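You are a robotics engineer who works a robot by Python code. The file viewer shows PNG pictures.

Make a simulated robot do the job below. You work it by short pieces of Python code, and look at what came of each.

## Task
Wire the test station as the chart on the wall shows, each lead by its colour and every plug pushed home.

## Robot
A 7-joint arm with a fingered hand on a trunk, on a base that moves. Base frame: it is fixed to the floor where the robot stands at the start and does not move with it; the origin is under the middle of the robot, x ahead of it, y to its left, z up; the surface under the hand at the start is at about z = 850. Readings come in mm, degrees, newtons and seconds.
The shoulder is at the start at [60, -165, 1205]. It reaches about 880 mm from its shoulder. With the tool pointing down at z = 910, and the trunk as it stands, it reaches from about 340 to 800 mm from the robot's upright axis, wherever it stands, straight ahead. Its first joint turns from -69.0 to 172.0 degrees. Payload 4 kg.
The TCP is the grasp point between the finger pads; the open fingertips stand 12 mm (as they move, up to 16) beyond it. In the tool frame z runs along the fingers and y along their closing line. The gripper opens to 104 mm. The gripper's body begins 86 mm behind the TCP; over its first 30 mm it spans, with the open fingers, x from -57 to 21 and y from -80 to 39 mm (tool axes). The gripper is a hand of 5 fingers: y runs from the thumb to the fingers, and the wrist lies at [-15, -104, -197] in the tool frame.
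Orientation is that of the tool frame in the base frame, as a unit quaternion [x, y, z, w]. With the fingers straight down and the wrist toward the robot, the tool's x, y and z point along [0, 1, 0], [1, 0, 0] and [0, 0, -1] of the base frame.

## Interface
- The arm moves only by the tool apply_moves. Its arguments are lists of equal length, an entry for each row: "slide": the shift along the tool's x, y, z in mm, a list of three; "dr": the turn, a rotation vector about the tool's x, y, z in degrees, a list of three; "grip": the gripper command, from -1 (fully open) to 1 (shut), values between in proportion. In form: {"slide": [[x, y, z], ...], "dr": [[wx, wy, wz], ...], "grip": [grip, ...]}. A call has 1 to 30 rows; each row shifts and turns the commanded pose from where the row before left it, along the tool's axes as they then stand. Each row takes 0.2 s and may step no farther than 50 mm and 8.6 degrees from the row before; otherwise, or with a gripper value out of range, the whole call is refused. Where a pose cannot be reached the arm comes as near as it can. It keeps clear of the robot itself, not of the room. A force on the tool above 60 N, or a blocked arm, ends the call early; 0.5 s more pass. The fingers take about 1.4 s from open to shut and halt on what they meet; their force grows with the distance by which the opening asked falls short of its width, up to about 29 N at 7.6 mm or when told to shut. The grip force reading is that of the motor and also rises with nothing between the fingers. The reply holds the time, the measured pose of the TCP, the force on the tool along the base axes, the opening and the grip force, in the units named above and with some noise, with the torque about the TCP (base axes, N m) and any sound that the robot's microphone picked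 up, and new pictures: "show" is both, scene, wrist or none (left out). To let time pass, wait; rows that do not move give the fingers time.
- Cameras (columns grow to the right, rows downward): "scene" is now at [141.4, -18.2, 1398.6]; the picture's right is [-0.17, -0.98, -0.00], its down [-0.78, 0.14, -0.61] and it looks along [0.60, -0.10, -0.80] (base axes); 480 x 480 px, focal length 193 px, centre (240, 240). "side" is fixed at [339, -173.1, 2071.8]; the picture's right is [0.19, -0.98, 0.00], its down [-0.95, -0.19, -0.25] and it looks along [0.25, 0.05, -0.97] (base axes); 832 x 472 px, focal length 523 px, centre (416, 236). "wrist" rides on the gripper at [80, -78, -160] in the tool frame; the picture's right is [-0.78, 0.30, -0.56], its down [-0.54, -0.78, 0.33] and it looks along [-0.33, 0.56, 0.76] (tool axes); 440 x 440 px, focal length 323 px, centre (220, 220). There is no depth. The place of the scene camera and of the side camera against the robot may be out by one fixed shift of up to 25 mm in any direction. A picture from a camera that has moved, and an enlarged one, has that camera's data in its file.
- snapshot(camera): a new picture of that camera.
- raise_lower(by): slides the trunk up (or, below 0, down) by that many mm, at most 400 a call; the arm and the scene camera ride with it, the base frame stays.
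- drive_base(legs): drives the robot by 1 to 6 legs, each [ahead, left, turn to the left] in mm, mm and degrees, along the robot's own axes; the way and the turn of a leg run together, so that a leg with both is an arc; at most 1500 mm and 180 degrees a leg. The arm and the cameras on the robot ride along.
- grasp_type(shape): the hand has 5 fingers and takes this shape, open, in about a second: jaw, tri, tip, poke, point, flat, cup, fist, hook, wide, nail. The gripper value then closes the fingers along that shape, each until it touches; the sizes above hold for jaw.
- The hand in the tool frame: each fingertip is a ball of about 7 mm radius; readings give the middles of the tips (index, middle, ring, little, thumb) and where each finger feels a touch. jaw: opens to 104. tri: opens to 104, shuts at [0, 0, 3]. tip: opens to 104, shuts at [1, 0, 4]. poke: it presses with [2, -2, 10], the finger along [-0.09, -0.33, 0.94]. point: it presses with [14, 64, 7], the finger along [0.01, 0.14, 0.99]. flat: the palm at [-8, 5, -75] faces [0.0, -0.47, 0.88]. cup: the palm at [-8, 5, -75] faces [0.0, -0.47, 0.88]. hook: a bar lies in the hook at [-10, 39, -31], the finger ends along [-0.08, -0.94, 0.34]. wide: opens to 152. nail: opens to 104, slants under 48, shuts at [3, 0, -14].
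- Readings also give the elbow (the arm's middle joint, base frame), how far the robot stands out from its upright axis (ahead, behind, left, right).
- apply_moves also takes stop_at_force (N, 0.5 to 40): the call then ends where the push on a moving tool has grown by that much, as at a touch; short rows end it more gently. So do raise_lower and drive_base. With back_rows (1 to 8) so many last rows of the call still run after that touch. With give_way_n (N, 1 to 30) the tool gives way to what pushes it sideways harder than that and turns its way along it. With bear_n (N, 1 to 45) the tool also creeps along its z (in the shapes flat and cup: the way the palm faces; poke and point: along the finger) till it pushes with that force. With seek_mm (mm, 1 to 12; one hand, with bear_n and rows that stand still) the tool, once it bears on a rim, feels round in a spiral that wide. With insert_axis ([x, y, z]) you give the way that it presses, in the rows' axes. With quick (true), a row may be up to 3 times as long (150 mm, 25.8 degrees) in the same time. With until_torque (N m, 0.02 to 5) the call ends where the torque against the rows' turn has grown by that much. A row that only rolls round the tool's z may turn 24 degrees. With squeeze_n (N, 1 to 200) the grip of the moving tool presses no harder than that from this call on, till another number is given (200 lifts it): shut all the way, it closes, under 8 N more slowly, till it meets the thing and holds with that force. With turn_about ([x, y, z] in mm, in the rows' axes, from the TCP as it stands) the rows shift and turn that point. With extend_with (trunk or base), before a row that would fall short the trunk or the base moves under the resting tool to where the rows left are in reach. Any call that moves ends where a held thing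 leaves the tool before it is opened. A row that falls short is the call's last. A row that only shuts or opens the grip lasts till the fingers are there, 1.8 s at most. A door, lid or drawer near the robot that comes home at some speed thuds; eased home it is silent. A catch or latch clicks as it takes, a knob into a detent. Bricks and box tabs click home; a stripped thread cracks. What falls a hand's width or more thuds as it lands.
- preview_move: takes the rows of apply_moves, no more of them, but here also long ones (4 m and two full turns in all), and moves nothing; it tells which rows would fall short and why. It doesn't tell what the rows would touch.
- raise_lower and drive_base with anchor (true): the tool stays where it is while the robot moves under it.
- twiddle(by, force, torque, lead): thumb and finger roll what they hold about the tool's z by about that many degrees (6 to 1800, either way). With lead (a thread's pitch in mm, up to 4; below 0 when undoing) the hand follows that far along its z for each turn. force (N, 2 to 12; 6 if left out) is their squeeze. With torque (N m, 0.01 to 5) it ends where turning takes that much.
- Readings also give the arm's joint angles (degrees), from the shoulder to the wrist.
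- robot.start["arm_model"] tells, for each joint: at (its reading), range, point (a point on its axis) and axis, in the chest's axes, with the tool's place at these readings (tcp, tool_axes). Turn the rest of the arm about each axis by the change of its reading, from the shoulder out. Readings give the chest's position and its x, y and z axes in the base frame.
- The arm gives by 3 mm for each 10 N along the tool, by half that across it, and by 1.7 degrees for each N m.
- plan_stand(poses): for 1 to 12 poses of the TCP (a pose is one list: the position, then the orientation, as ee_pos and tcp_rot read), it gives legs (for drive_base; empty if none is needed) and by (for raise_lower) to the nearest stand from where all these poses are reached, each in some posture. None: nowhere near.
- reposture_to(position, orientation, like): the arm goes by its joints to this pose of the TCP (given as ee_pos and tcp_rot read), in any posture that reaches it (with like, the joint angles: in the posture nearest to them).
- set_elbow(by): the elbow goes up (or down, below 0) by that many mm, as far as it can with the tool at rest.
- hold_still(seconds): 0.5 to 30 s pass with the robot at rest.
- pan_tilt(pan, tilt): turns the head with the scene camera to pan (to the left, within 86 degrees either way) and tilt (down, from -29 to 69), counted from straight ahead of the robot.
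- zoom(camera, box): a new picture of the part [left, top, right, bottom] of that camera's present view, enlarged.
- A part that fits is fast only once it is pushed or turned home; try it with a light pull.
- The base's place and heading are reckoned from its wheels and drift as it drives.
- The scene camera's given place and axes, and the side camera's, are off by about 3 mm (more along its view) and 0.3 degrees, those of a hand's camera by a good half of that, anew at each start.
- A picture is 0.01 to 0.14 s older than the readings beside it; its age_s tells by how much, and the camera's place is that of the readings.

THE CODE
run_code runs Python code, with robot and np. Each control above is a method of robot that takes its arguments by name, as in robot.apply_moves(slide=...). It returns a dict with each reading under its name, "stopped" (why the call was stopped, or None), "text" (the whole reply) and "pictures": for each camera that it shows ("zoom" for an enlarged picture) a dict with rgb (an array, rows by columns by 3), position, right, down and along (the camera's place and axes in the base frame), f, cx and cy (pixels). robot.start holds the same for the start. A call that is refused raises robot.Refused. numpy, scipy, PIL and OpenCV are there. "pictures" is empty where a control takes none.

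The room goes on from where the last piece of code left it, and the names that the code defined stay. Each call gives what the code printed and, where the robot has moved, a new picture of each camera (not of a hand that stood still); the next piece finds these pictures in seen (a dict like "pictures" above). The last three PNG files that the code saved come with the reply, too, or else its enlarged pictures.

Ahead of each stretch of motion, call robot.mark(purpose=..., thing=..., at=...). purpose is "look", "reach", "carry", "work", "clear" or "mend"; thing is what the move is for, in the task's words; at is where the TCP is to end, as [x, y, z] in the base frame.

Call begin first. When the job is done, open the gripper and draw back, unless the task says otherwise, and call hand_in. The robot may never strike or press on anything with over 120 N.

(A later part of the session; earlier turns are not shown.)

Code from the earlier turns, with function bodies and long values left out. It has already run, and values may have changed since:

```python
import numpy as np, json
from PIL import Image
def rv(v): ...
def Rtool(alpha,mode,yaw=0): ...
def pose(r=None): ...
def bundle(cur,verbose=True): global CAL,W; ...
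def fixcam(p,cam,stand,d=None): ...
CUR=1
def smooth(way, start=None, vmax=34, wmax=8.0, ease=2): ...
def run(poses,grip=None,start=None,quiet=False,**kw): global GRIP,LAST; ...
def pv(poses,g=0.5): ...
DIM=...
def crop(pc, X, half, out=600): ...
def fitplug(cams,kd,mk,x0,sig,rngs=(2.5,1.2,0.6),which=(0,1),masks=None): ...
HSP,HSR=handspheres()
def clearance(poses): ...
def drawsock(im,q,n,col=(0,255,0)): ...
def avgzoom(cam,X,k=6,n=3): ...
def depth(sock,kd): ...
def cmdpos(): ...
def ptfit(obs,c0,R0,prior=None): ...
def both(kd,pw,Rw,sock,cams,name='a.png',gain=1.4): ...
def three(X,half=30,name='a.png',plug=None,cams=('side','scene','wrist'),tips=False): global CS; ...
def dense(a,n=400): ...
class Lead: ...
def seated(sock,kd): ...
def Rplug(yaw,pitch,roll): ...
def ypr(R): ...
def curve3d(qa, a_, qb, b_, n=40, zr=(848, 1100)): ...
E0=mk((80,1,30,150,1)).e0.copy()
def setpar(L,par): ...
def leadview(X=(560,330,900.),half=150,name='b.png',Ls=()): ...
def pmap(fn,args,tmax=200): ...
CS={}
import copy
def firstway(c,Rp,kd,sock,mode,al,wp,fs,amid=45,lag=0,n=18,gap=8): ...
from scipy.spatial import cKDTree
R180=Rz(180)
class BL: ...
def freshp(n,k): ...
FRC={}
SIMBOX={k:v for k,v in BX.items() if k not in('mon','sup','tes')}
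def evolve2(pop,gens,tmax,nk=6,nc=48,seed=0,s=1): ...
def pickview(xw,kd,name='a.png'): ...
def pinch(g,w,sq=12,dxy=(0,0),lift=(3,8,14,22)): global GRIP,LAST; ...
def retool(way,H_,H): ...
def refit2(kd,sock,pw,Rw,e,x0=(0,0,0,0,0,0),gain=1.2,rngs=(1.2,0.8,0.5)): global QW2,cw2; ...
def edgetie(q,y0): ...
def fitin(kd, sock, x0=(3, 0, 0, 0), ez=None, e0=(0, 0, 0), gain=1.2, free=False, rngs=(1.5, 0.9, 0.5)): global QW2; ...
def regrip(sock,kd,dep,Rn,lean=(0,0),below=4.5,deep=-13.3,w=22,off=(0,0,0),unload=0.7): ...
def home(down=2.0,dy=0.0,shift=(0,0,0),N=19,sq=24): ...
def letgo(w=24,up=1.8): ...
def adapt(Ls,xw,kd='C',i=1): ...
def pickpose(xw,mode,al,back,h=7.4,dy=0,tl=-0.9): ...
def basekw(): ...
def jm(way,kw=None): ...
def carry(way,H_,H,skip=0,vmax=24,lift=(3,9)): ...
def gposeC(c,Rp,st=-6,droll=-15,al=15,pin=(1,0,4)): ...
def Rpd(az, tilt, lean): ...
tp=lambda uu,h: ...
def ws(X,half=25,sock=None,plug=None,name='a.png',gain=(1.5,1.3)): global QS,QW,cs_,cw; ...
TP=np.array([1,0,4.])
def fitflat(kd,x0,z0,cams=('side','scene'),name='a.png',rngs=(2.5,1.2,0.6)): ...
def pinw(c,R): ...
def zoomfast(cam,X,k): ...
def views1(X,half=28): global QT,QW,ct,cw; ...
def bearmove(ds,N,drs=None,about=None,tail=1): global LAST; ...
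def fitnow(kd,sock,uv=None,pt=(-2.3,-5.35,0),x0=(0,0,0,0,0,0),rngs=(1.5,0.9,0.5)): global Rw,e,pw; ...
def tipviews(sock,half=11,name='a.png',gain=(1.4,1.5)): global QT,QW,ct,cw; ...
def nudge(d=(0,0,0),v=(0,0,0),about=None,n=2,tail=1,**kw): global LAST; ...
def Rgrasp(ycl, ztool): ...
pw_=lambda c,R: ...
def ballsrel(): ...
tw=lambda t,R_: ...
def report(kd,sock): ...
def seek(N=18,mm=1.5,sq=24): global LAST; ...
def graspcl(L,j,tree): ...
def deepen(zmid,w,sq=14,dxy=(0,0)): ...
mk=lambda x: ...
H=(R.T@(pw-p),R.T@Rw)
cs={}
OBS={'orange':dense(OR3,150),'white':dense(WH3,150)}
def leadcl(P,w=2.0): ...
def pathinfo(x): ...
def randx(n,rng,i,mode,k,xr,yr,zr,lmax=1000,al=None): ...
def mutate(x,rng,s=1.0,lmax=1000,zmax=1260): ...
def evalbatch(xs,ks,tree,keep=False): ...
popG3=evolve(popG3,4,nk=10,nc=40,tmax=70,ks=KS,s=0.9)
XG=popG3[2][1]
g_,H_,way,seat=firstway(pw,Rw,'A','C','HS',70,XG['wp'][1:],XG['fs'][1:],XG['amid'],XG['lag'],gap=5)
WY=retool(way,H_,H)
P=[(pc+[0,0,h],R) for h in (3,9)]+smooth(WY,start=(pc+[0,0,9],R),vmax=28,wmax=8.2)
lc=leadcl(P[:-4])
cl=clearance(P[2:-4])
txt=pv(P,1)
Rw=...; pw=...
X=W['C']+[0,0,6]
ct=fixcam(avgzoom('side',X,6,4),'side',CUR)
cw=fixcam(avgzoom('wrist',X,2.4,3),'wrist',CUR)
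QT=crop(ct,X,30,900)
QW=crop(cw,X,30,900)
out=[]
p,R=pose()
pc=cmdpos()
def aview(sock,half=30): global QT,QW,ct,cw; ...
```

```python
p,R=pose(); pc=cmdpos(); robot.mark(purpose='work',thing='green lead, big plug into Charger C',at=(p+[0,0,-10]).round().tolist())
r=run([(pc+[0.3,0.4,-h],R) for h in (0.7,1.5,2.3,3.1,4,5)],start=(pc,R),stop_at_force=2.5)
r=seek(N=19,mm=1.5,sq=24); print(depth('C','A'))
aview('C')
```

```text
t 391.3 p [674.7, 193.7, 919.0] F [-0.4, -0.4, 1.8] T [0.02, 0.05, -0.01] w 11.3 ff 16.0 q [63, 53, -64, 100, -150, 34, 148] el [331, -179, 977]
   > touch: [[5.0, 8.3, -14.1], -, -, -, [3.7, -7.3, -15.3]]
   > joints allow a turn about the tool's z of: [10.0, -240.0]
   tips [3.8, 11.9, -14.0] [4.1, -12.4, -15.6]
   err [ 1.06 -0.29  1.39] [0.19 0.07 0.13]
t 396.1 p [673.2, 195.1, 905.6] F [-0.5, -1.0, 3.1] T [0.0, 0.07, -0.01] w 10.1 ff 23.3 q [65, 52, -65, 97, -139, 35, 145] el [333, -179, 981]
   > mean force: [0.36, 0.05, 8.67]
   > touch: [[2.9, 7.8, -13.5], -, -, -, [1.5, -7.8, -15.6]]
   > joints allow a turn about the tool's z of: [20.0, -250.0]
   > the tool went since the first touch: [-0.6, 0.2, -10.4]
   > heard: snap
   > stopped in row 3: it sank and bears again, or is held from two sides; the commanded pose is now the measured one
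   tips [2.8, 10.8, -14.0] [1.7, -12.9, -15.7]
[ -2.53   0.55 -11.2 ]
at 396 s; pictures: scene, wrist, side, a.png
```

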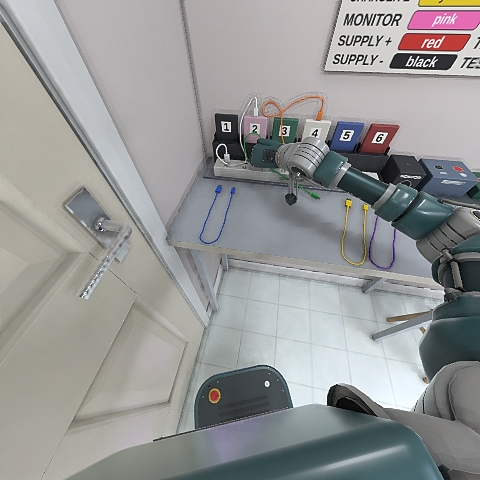

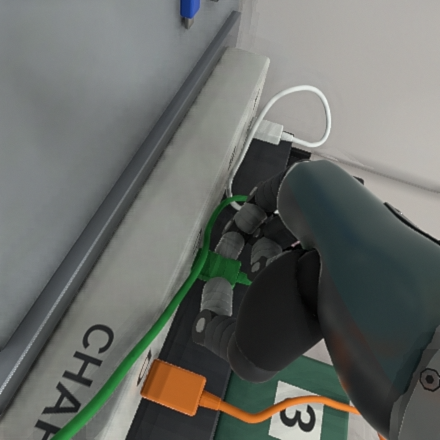

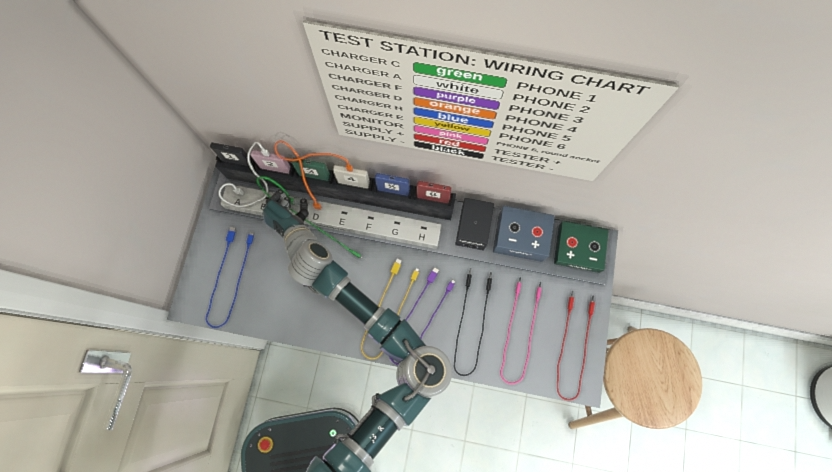

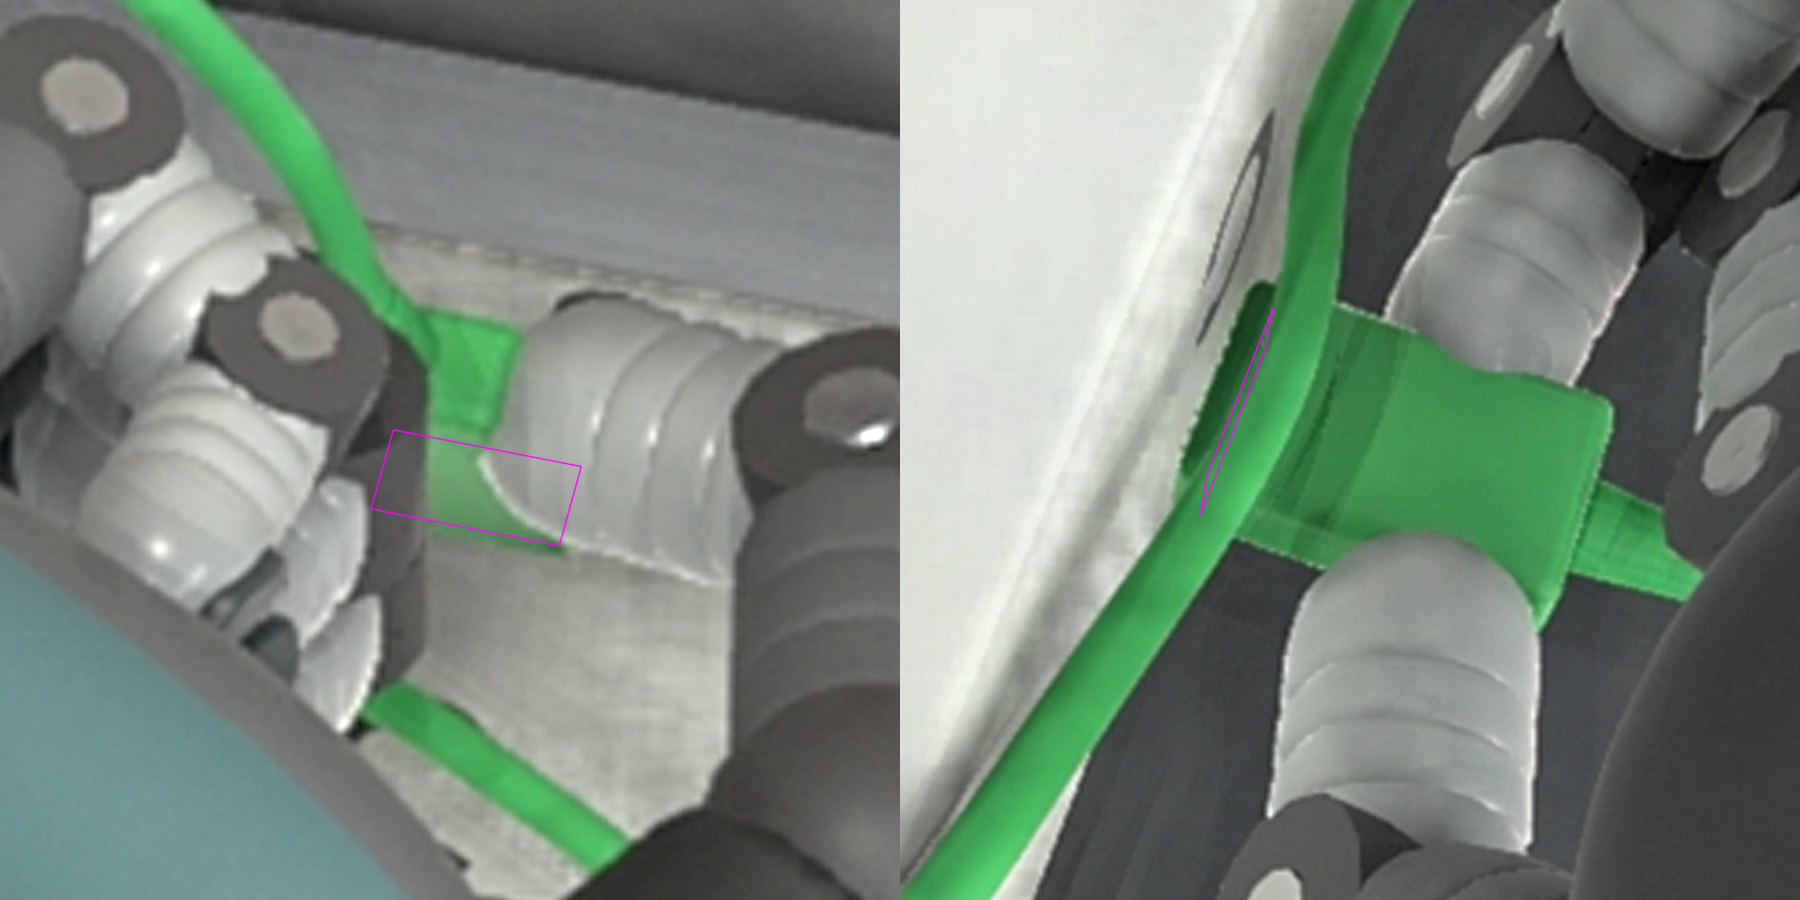

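```python
robot.mark(purpose='clear',thing='green lead, big plug',at=[610,190,945])
letgo(22,up=0.8)
p,R=pose(); pc=cmdpos(); r=run(smooth([(pc+[-14,0,6],R),(pc+[-62,-4,40],R)],start=(pc,R),vmax=22),start=(pc,R))
leadview(X=(610,130,890.),half=170); three(np.array([570,20,856.]),half=35,cams=('side','scene'))
```

```text
unloaded [0.5, -0.1, 1.1] 
t 398.9 p [672.8, 194.3, 906.5] F [-0.6, -0.7, 0.2] T [0.01, -0.01, 0.03] w 22.2 ff 0.1 q [65, 52, -65, 97, -139, 35, 145] el [333, -179, 982]
   > mean force: [-0.3, -0.28, 0.66]
   > joints allow a turn about the tool's z of: [20.0, -250.0]
   tips [2.3, 17.9, -14.3] [2.2, -18.6, -15.1]
t 400.8 p [609.5, 191.1, 946.1] F [0.3, 0.9, -0.6] T [0.01, 0.02, 0.0] w 22.6 ff 0.0 q [65, 57, -61, 112, -142, 45, 152] el [324, -202, 993]
   > joints allow a turn about the tool's z of: [20.0, -250.0]
   tips [2.3, 17.9, -14.3] [2.2, -18.6, -15.1]
   err [-2.04 -0.26 -0.07] [ 0.06  0.   -0.1 ]
at 401 s; pictures: scene, wrist, side, b.png, a.png
```

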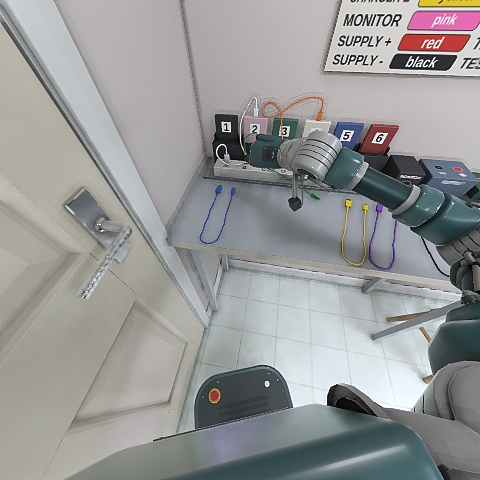

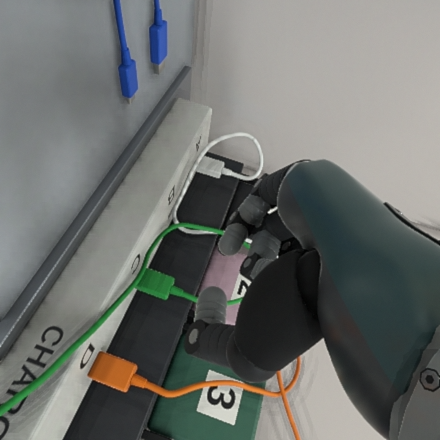

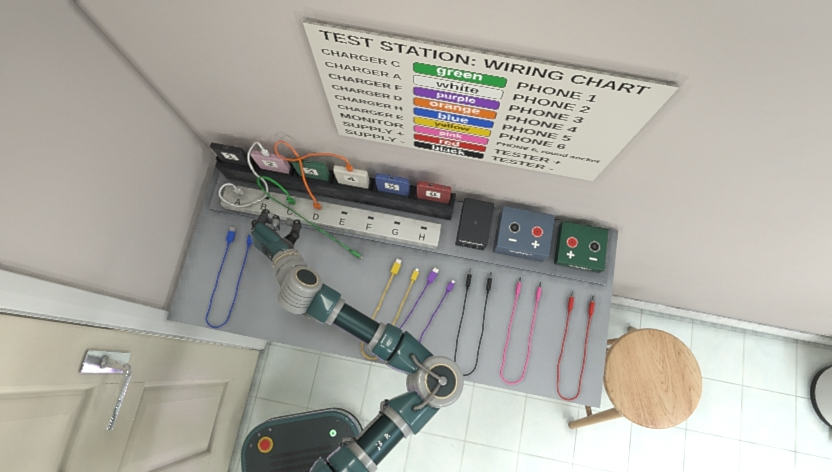

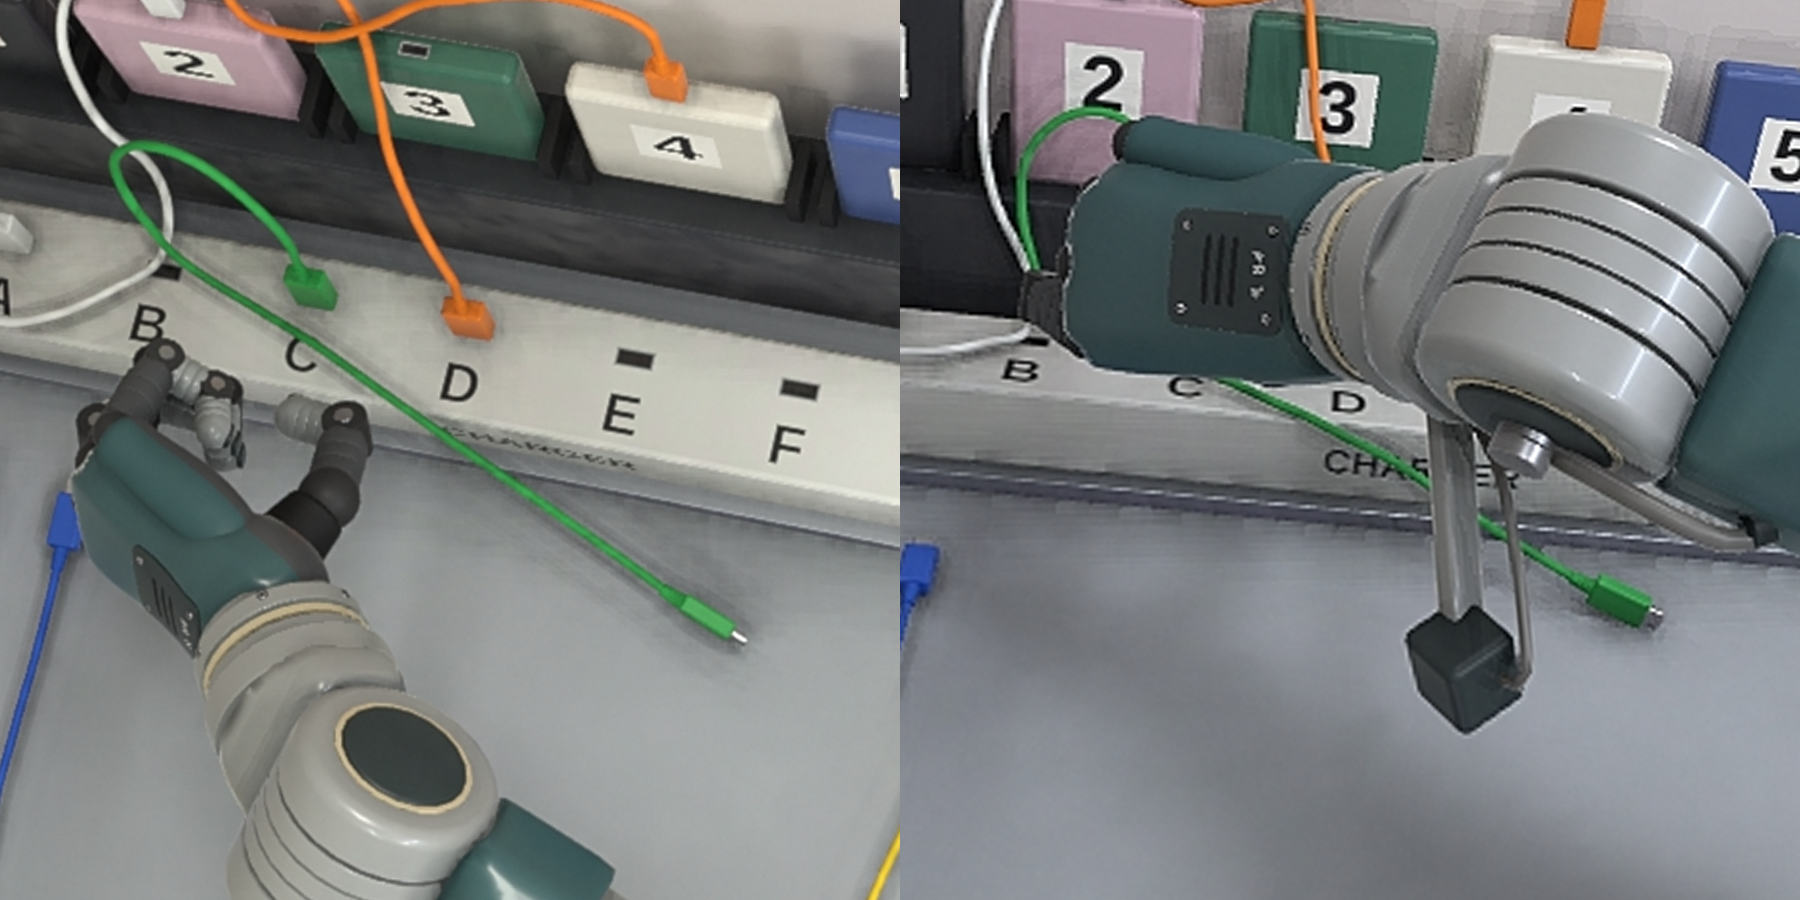

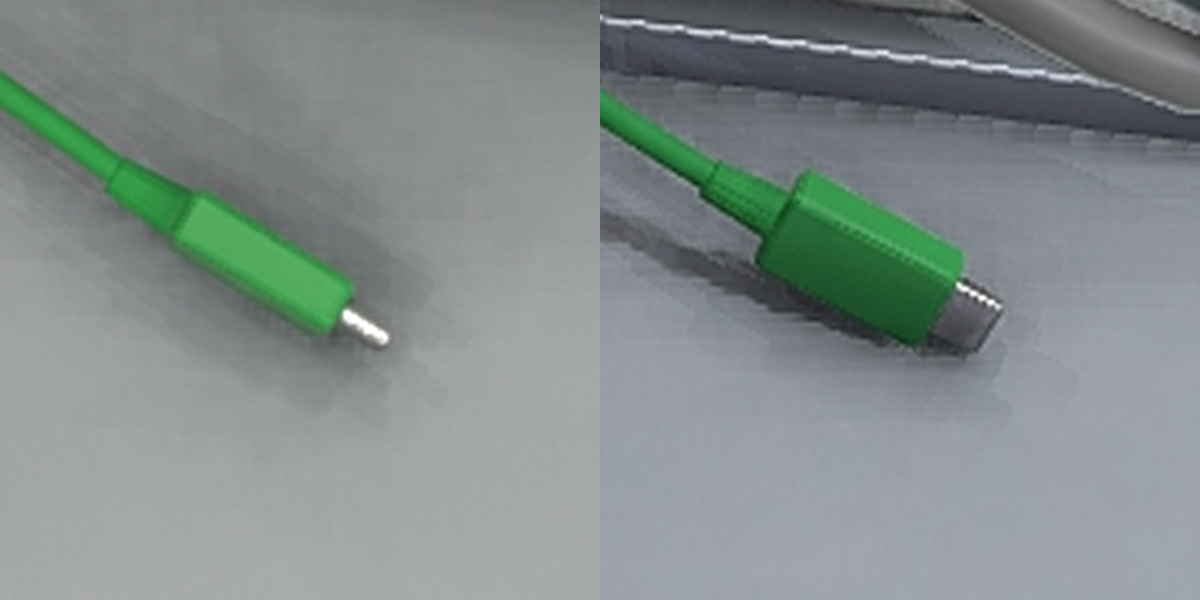

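```python
qt,qs=CS['side'][1],CS['scene'][1]
obs=[(qt,(-10.6,5.6,3.1),(176,236),4),(qt,(-10.6,5.6,-3.1),(202,193),4),(qt,(10.6,5.6,3.1),(326,333),4),(qt,(10.6,5.6,-3.1),(353,290),4),(qs,(-10.6,5.6,-3.1),(208,172),4),(qs,(-10.6,-5.6,3.1),(158,262),4),(qs,(10.6,-5.6,3.1),(318,343),4),(qs,(10.6,5.6,-3.1),(361,252),4),(qs,(17.2,3.8,0),(400,305),4)]
c1,R1=ptfit(obs,np.array([574,25,857.]),Rplug(-115,-8,95))
mk=lambda x:(c1+x[:3],rv(np.radians(x[3:]))@R1); x,fr,Qs=fitplug([CS['side'][0],CS['scene'][0]],'C',mk,np.zeros(6),np.array([1,1,1,5,5,5.]),rngs=(1.0,0.6)); c1,R1=mk(x); print(c1,ypr(R1),fr,(c1+R1@[11,-6,0])[2])
# tip-shape spheres: w = half gap between the ball centres
def htip(b=10.3):
    S=HSP.copy(); dy=b-10.3
    seg=lambda a,c:np.linspace(a,c,3)
    ball=np.array([1.5,b,4.5]); dip=np.array([1.5,21+dy*0.85,-9]); pip=np.array([2,34+dy*0.6,-31]); mcp=np.array([4,24,-73.])
    S[:9]=np.vstack([seg(ball,dip),seg(dip,pip),seg(pip,mcp)])
    tb=np.array([0,-b,2.8]); ip=np.array([1,-23-dy*0.95,-15]); tm=np.array([4,-36-dy*0.5,-46]); S[9:18]=np.vstack([seg(tb,ip),seg(ip,tm),seg(tm,np.array([6,-32,-90.]))])
    return S
print(HSR.round(1))
def cl2(P,S,B=None):
    B=B or SIMBOX; o={}
    for k,(lo,hi) in B.items():
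        d=np.array([np.linalg.norm(np.maximum(0,np.maximum(np.array(lo)-(S@R.T+p),(S@R.T+p)-np.array(hi))),axis=1)-HSR for p,R in P]); i,j=np.unravel_index(d.argmin(),d.shape)
        if d[i,j]<15: o[k]=(round(float(d[i,j]),1),int(i),S[j].round().astype(int).tolist())
    for k,Q in OBS.items():
        t=cKDTree(Q); d=np.array([t.query(S@R.T+p)[0]-HSR-2.5 for p,R in P]); i,j=np.unravel_index(d.argmin(),d.shape)
        if d[i,j]<15: o[k]=(round(float(d[i,j]),1),int(i),S[j].round().astype(int).tolist())
    return o
for lam in (25,30,35,40,45,50,60):
    Rh=Rtool(lam,'HS',90-6); print(lam,cl2([(W['P1']+[0,0,15]-Rh@TP,Rh)],htip()))
```

```text
fit [-0.34 -0.32  1.66 -0.41 -9.32  4.11] res [-1.4 -0.1 -0.9 -0.6 -0.1 -0.2  0.1 -0.7 -0.3 -0.1  0.1 -0.2  0.2  0.2  1.9  0.8  1.3  0.8]
[573.44  24.84 858.6 ] [-110.  -13.   99.] 0.8267326732673267 850.4222617499123
[ 7.   7.5  8.   8.   8.8  9.5  9.5  9.8 10.   7.5  8.5  9.5  9.5 10.8 12.  14.  17.  20.   8.   8.8  9.5  8.   8.8  9.5  8.   8.8  9.5  9.5  9.8 10.   9.5
  9.8 10.   9.5  9.8 10.  18.  20.  22.  18.  20.  22.  18.  20.  22.  30.  34.  38.  58.  18.   7.   7.   7.   7. ]
25 {'wall': (-1.4, 0, [2, 34, -31]), 'ph1': (4.9, 0, [-28, 12, -36]), 'ph2': (-9.8, 0, [-48, 13, -63]), 'orange': (-4.0, 0, [-40, 15, -82]), 'white': (-18.7, 0, [0, 15, -82])}
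30 {'wall': (-1.6, 0, [2, 34, -31]), 'ph1': (7.6, 0, [-28, 12, -36]), 'ph2': (-9.5, 0, [-47, 12, -46]), 'orange': (-1.9, 0, [-40, 15, -82]), 'white': (-15.6, 0, [-20, 15, -82])}
35 {'wall': (-1.7, 0, [2, 34, -31]), 'ph1': (8.1, 0, [0, -10, 3]), 'ph2': (-5.1, 0, [-47, 12, -46]), 'orange': (2.6, 0, [-40, 15, -82]), 'white': (-18.9, 0, [-20, 15, -82])}
40 {'wall': (-1.9, 0, [2, 34, -31]), 'ph1': (8.2, 0, [0, -10, 3]), 'ph2': (0.9, 0, [-47, 12, -46]), 'orange': (8.5, 0, [-40, 15, -82]), 'white': (-15.2, 0, [-20, 15, -82])}
45 {'wall': (-2.2, 0, [2, 34, -31]), 'ph1': (8.3, 0, [0, -10, 3]), 'ph2': (7.0, 0, [-47, 12, -46]), 'white': (-15.2, 0, [-40, 15, -82])}
50 {'wall': (-2.4, 0, [2, 34, -31]), 'ph1': (8.5, 0, [0, -10, 3]), 'ph2': (13.0, 0, [-47, 12, -46]), 'white': (-12.4, 0, [-40, 15, -82])}
60 {'wall': (-2.9, 0, [2, 34, -31]), 'ph1': (8.5, 0, [2, 10, 4]), 'white': (-10.8, 0, [-48, 13, -63])}
at 401 s; pictures: none, as the robot has not moved
```

```python
import time
s=robot.snapshot(camera='side'); Image.fromarray(s['pictures']['side']['rgb']).resize((1664,944),Image.LANCZOS).save('a.png')
s=robot.snapshot(camera='scene'); Image.fromarray(s['pictures']['scene']['rgb']).resize((960,960),Image.LANCZOS).save('b.png')
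```

```text
at 401 s; pictures: a.png, b.png
```

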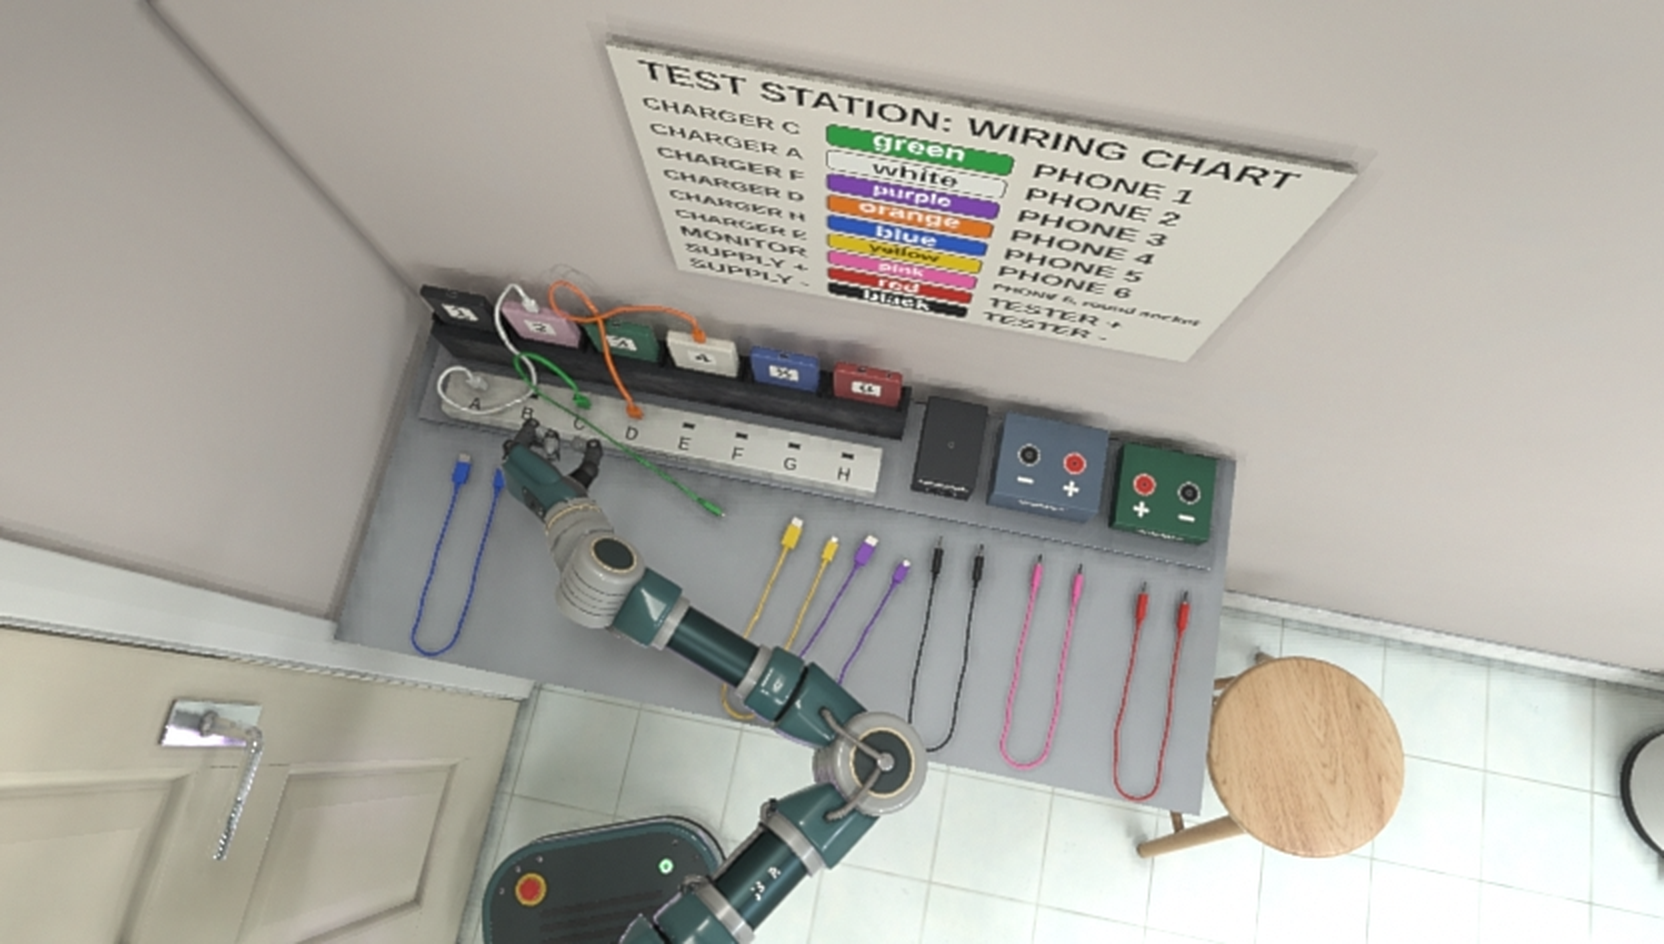

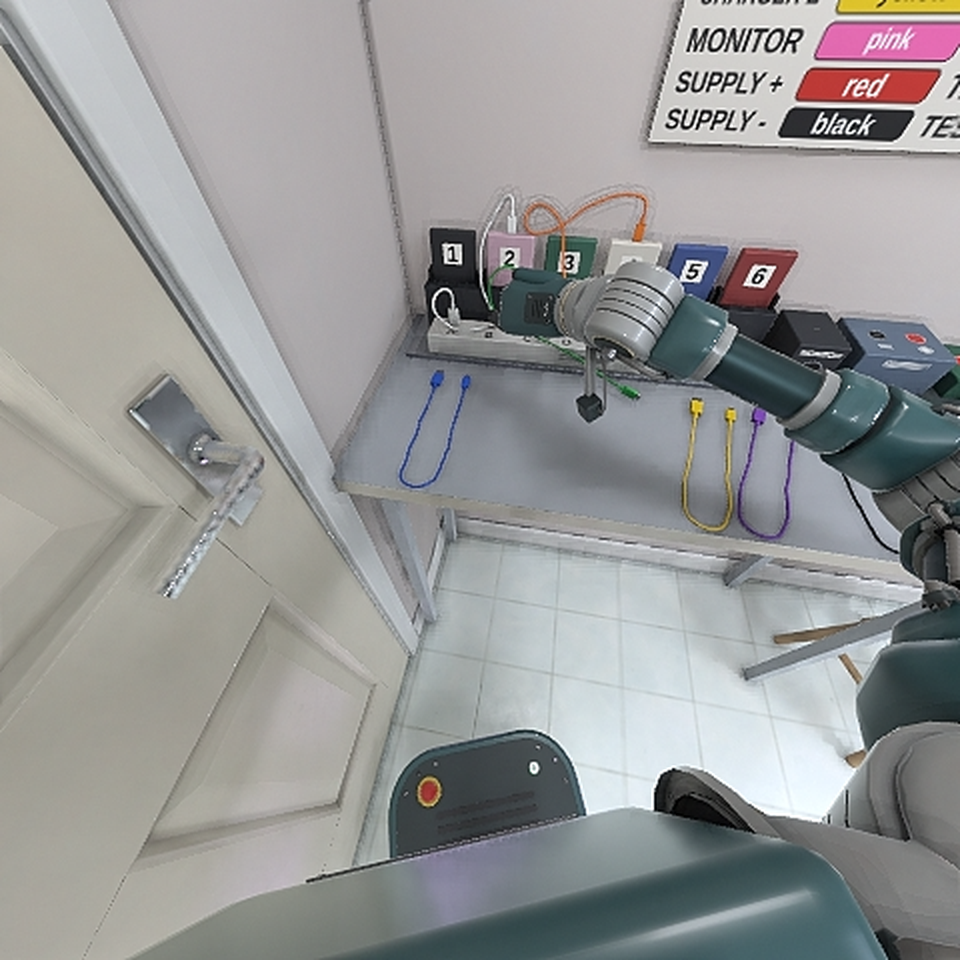

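```python
print([k for k in Lead.__dict__])
leadview((630,150,920.),150,'b.png')
```

```text
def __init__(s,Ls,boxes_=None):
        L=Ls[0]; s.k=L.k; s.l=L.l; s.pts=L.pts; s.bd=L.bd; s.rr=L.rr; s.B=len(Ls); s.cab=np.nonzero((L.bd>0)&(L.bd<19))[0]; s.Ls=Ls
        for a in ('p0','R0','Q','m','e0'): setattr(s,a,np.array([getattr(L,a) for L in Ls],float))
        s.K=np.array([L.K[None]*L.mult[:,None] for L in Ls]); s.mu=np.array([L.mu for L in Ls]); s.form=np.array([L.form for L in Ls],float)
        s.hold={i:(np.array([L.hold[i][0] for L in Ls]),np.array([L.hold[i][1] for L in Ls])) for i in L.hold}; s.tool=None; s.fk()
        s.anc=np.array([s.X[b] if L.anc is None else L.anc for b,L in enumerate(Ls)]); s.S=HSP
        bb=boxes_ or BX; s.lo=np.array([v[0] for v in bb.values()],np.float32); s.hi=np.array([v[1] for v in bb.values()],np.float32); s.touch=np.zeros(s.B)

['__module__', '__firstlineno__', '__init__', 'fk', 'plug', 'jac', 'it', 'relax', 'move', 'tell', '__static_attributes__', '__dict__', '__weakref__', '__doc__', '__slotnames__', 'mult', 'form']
at 401 s; pictures: b.png
```

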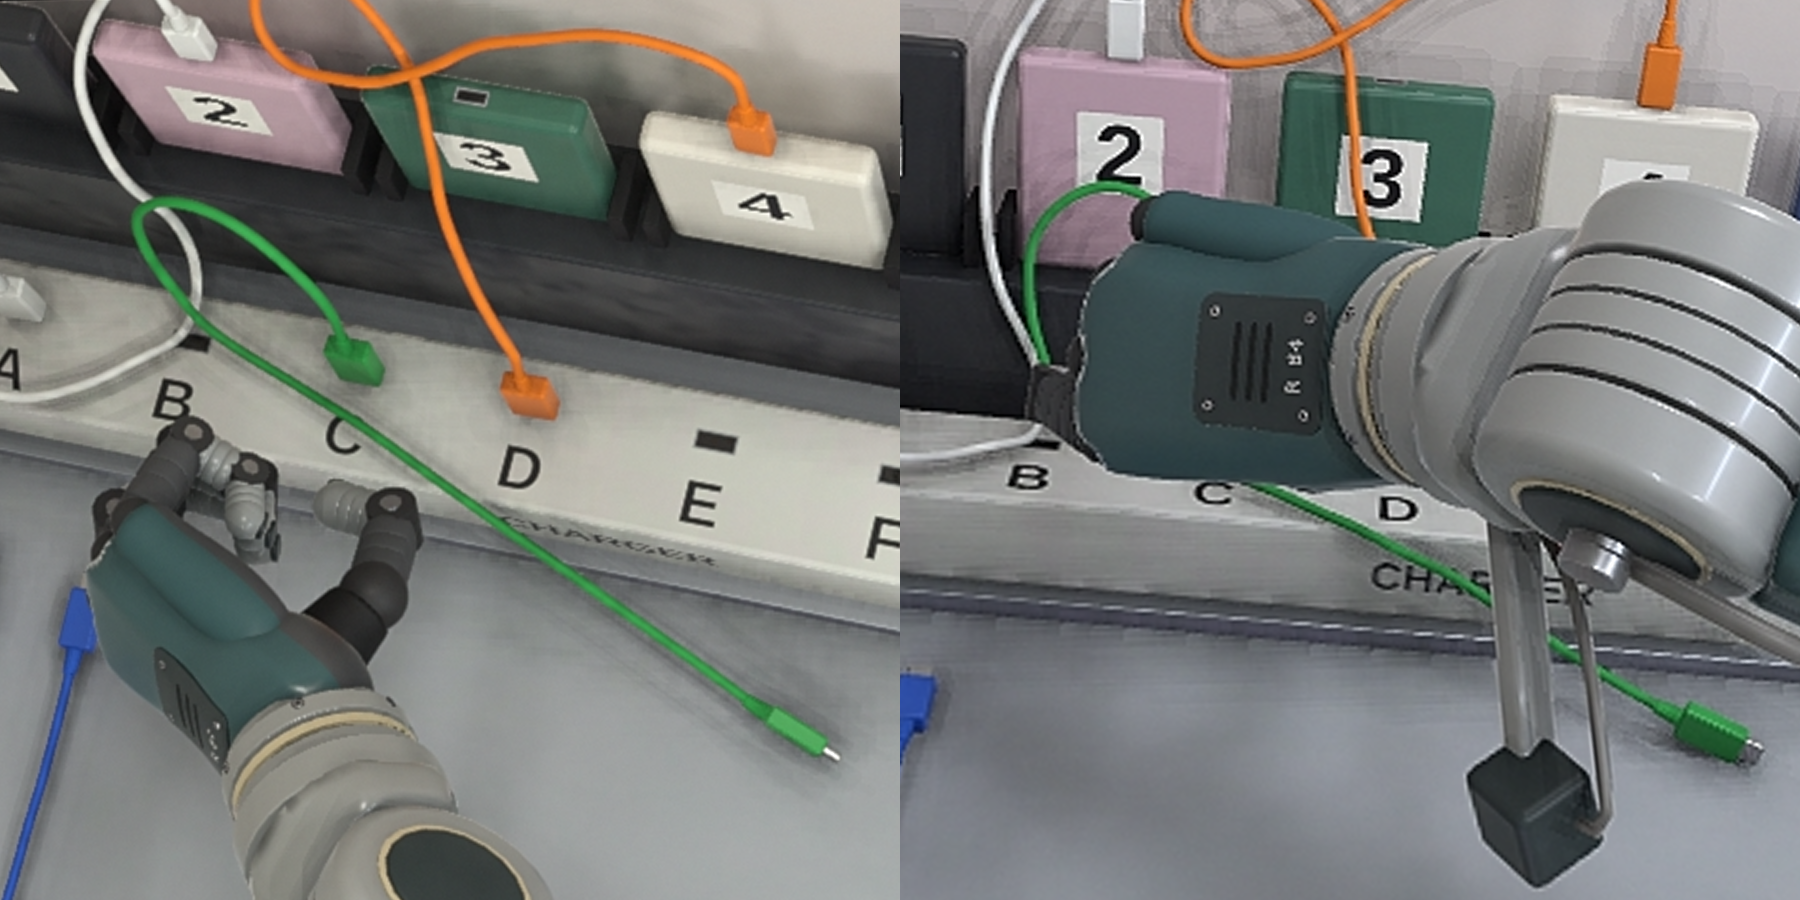

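```python
print(np.degrees(E0).round(0).tolist())
def frompoly(n,k,poly,h0,h1=None,tw=0.0):
    L=copy.deepcopy(freshp(n,k)); L.anc=None
    c,Rp=h0; L.p0=np.array(c,float); L.R0=Rp@R180
    st=L.p0+L.R0[:,0]*DIM[L.k[0]]['L']/2; D=dense(np.vstack([st,st+L.R0[:,0]*10,poly]),400); s=np.r_[0,np.cumsum(np.linalg.norm(np.diff(D,axis=0),axis=1))]
    print('poly len',s[-1]) if k==0 else 0
    u=np.linspace(0,s[-1],19); P=np.stack([np.interp(u,s,D[:,j]) for j in range(3)],1); T=np.diff(P,axis=0); T/=np.linalg.norm(T,axis=1)[:,None]; T=np.vstack([T,T[-1] if h1 is None else h1[1][:,0]])
    R=L.R0; Q=[]
    for t in T:
        a=R[:,0]; v=np.cross(a,t); sn=np.linalg.norm(v); Rn=rv(v/max(sn,1e-9)*np.arctan2(sn,a@t))@R@rv([np.radians(tw)/19,0,0]); Q.append(R.T@Rn); R=Rn
    L.Q=np.array(Q); L.hold={0:h0}; L.fk(); return L
PG=np.array([(660,200,950),(662,220,980),(660,250,988),(652,272,965),(646,268,932),(641,240,912),(630,190,900),(612,135,888),(595,85,874),c1-R1[:,0]*11])
Ls=[frompoly('green',k,PG,seated('C','A'),(c1,R1)) for k in range(5)]
print([ypr(L.plug(1)[1]) for L in Ls], Ls[0].plug(1)[0])
b=BL(Ls,SIMBOX)
for k in range(120): b.it()
for j in range(5): L=b.get(j); print(L.plug(1)[0].round(),ypr(L.plug(1)[1]))
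leadview((630,150,920.),150,'b.png',[b.get(j) for j in (0,2,4)])
```

```text
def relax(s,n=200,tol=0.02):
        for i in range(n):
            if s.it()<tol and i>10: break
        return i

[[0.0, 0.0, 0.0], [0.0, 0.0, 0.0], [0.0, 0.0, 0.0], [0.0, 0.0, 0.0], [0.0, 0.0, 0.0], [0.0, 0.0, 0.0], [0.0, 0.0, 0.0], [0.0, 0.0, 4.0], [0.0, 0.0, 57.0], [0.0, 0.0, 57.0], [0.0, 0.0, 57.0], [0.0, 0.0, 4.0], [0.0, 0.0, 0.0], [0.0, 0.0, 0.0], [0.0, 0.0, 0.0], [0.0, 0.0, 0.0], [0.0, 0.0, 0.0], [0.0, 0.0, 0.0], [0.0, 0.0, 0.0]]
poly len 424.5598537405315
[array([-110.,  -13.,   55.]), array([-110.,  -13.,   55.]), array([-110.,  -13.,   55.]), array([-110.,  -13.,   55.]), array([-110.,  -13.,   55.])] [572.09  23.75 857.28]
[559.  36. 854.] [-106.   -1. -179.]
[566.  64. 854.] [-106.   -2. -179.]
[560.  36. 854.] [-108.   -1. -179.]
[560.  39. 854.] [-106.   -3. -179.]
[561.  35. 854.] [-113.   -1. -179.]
at 401 s; pictures: b.png
```

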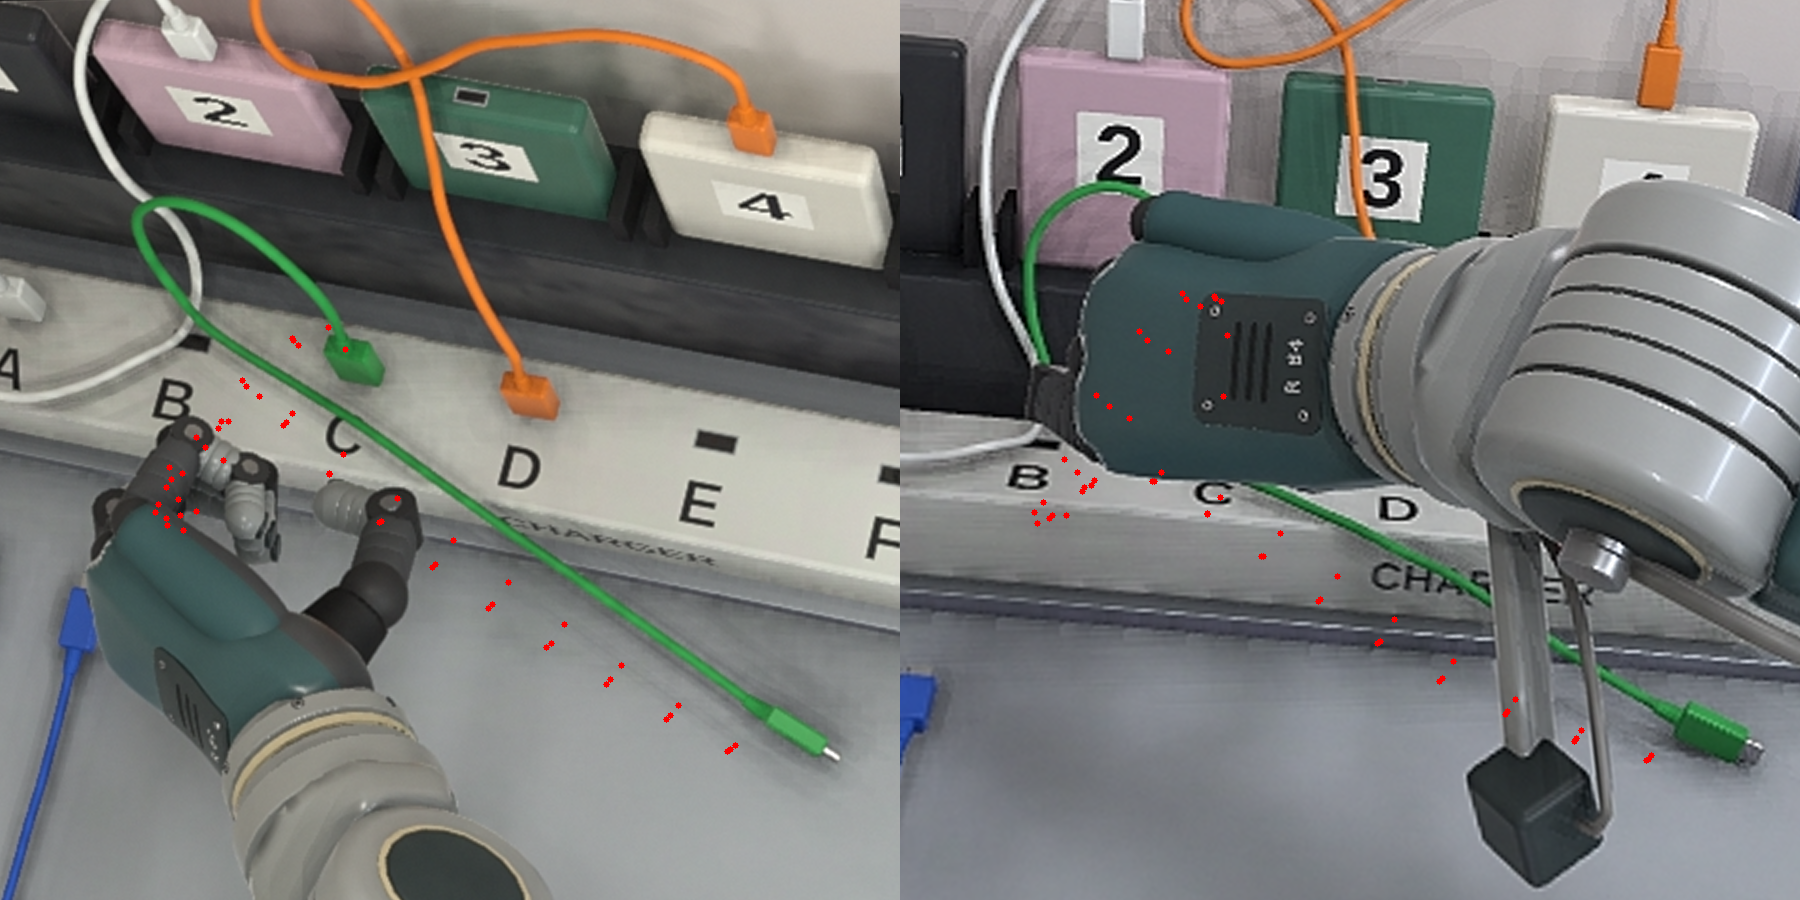

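```python
gt=np.array([(345,345),(330,310),(300,275),(260,240),(215,212),(175,202),(148,208),(137,230),(150,265),(180,300),(215,335),(270,372),(350,415),(430,475),(510,535),(600,595),(690,660),(755,708)],float)
gs1=np.array([(245,192),(205,186),(165,198),(138,228),(129,270),(135,320),(143,360)],float); gs2=np.array([(355,486),(420,515),(500,555),(590,600),(650,640),(720,680),(775,712)],float)
X1,e1=curve3d(cs['sceneq'],gs1,cs['sideq'],gt[2:12],n=12); X2,e2=curve3d(cs['sceneq'],gs2,cs['sideq'],gt[11:],n=10)
print(np.c_[X1,e1].round(1)); print(np.c_[X2,e2].round(1))
PGr=np.vstack([[657,196,940],X1,X2]); print('len',np.linalg.norm(np.diff(np.vstack([W['C']+[0,0,26],PGr,c1-R1[:,0]*11]),axis=0),axis=1).sum())
print(OBS['white'][::12].round())
```

```text
[[675.4 225.7 986.2   0. ]
 [676.8 233.  986.8   0.1]
 [677.4 240.5 986.    0.1]
 [677.2 247.7 983.7   0. ]
 [675.4 253.9 980.2   0. ]
 [672.2 258.6 975.4   1. ]
 [674.4 262.4 966.9   1.5]
 [674.8 264.1 958.6   0.1]
 [670.2 263.6 952.5   0.1]
 [668.  262.4 945.4   0.1]
 [666.4 260.7 938.1   0.1]
 [665.2 258.9 930.6   0.1]]
[[635.4 180.8 899.3   0. ]
 [627.9 165.  897.8   0. ]
 [620.7 149.7 895.3   0.2]
 [614.2 134.6 892.3   0. ]
 [608.2 119.5 889.5   0.1]
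 [602.9 104.6 885.9   0.2]
 [597.7  90.3 880.5   0.1]
 [592.3  76.3 874.8   0.1]
 [586.2  62.1 870.8   0. ]
 [580.2  48.  867.3   0.1]]
len 415.3218668530478
[[ 657.  321.  895.]
 [ 657.  319.  930.]
 [ 654.  338.  948.]
 [ 637.  343.  911.]
 [ 623.  308.  907.]
 [ 640.  270.  903.]
 [ 672.  258.  906.]
 [ 693.  275.  931.]
 [ 705.  287.  963.]
 [ 715.  283. 1000.]
 [ 724.  268. 1047.]
 [ 724.  247. 1064.]
 [ 715.  234. 1028.]]
at 401 s; pictures: none, as the robot has not moved
```

```python
PGr=np.vstack([[659,197,945],[668,208,974],X1,[659,247,913],[650,222,903],X2]); TG=cKDTree(dense(np.vstack([W['C']+[0,0,26],PGr,c1-R1[:,0]*11]),300))
def mkpar(n,par,form,poly,h0,h1,tw=0,flip=False):
    L=copy.deepcopy(freshp(n,0)); setpar(L,par); L.form=form; FRC[n,99]=L
    if flip: L.e0=-L.e0
    return frompoly(n,99,poly,h0,h1,tw)
rng=np.random.default_rng(1); cand=[]
for k in range(120):
    par=(float(np.exp(rng.uniform(np.log(70),np.log(170)))),float(np.exp(rng.uniform(np.log(0.5),np.log(3)))),1,float(np.exp(rng.uniform(np.log(60),np.log(400)))),rng.uniform(0.5,1.2),rng.choice([0,0.3,0.6,1,1]))
    cand.append((par,0.0,float(rng.choice([0,60,-60])),False))
def jobP(cs_):
    Ls=[mkpar('green',p,f,np.vstack([PGr,c1-R1[:,0]*11]),seated('C','A'),(c1,R1),tw,fl) for p,f,tw,fl in cs_]; b=BL(Ls,SIMBOX)
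    for k in range(110): b.it()
    o=[]
    for j,c_ in enumerate(cs_): L=b.get(j); o.append((float(np.sqrt((TG.query(L.P[1:])[0]**2).mean())),c_,L.plug(1)[0].round(),ypr(L.plug(1)[1])))
    return o
t0=time.time(); RS=sorted(sum(pmap(jobP,[cand[i:i+30] for i in range(0,120,30)],100),[]),key=lambda r:r[0]); print(time.time()-t0)
for r_ in RS[:25]: print(round(r_[0],1),np.round(r_[1][0],2).tolist(),r_[1][2],r_[2],r_[3])
```

```text
2.795208215713501
5.9 [110.24, 2.75, 1.0, 78.87, 1.16, 0.3] 0.0 [570.  25. 859.] [-108.  -14.   90.]
6.0 [91.63, 2.99, 1.0, 98.66, 1.09, 0.3] 60.0 [576.  23. 858.] [-104.  -10.   91.]
6.3 [94.39, 1.72, 1.0, 90.79, 0.75, 0.3] 60.0 [576.  23. 858.] [-104.  -11.   92.]
6.6 [117.79, 2.25, 1.0, 238.07, 0.76, 0.3] 60.0 [576.  24. 858.] [-105.  -14.   90.]
6.7 [89.57, 2.57, 1.0, 159.44, 0.71, 0.3] 0.0 [570.  25. 858.] [-107.   -9.   91.]
6.7 [94.8, 1.32, 1.0, 87.07, 1.2, 0.0] 0.0 [570.  25. 858.] [-107.  -12.   90.]
6.9 [128.35, 2.05, 1.0, 86.3, 1.06, 0.3] 0.0 [571.  25. 859.] [-109.  -15.   90.]
6.9 [89.51, 1.34, 1.0, 172.74, 0.85, 0.3] 60.0 [576.  23. 858.] [-104.   -9.   92.]
7.1 [89.44, 1.06, 1.0, 147.11, 1.06, 0.0] 60.0 [576.  23. 858.] [-103.   -9.   91.]
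7.3 [81.15, 2.58, 1.0, 80.86, 1.03, 0.3] 0.0 [570.  25. 857.] [-107.   -7.   91.]
7.6 [96.13, 2.72, 1.0, 280.24, 1.19, 0.6] 0.0 [570.  26. 858.] [-108.   -9.   94.]
7.7 [89.09, 1.4, 1.0, 276.55, 0.69, 0.0] 0.0 [570.  25. 857.] [-107.   -7.   90.]
7.8 [82.99, 1.31, 1.0, 141.18, 1.17, 0.3] -60.0 [566.  26. 857.] [-111.   -7.   91.]
7.9 [84.85, 0.89, 1.0, 167.68, 0.78, 0.0] 60.0 [576.  23. 857.] [-103.   -7.   91.]
7.9 [102.92, 2.38, 1.0, 124.26, 0.85, 0.3] -60.0 [565.  27. 858.] [-112.  -12.   86.]
8.0 [116.67, 2.83, 1.0, 143.08, 1.09, 0.6] 0.0 [571.  27. 859.] [-108.  -14.   94.]
8.0 [87.92, 0.57, 1.0, 97.85, 1.03, 0.0] -60.0 [564.  27. 858.] [-110.  -10.   89.]
8.1 [81.96, 1.54, 1.0, 87.15, 0.67, 0.0] 60.0 [576.  23. 857.] [-103.   -8.   91.]
8.5 [79.06, 1.35, 1.0, 178.15, 0.59, 0.3] -60.0 [565.  27. 857.] [-112.   -5.   90.]
8.6 [75.25, 2.31, 1.0, 307.45, 1.11, 0.3] 60.0 [576.  25. 856.] [-103.   -1.   91.]
8.7 [84.44, 0.64, 1.0, 387.86, 0.5, 0.3] 60.0 [576.  24. 856.] [-104.   -3.   93.]
9.0 [128.14, 1.1, 1.0, 132.2, 1.0, 0.3] 0.0 [571.  25. 859.] [-109.  -15.   92.]
9.1 [77.73, 0.95, 1.0, 71.66, 0.92, 0.0] 0.0 [570.  25. 857.] [-106.   -6.   91.]
9.2 [86.06, 1.83, 1.0, 150.24, 1.05, 0.6] 60.0 [575.  24. 858.] [-105.   -7.  104.]
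9.3 [110.65, 0.62, 1.0, 195.82, 1.04, 0.3] 60.0 [576.  23. 858.] [-105.  -13.   95.]
at 401 s; pictures: none, as the robot has not moved
```

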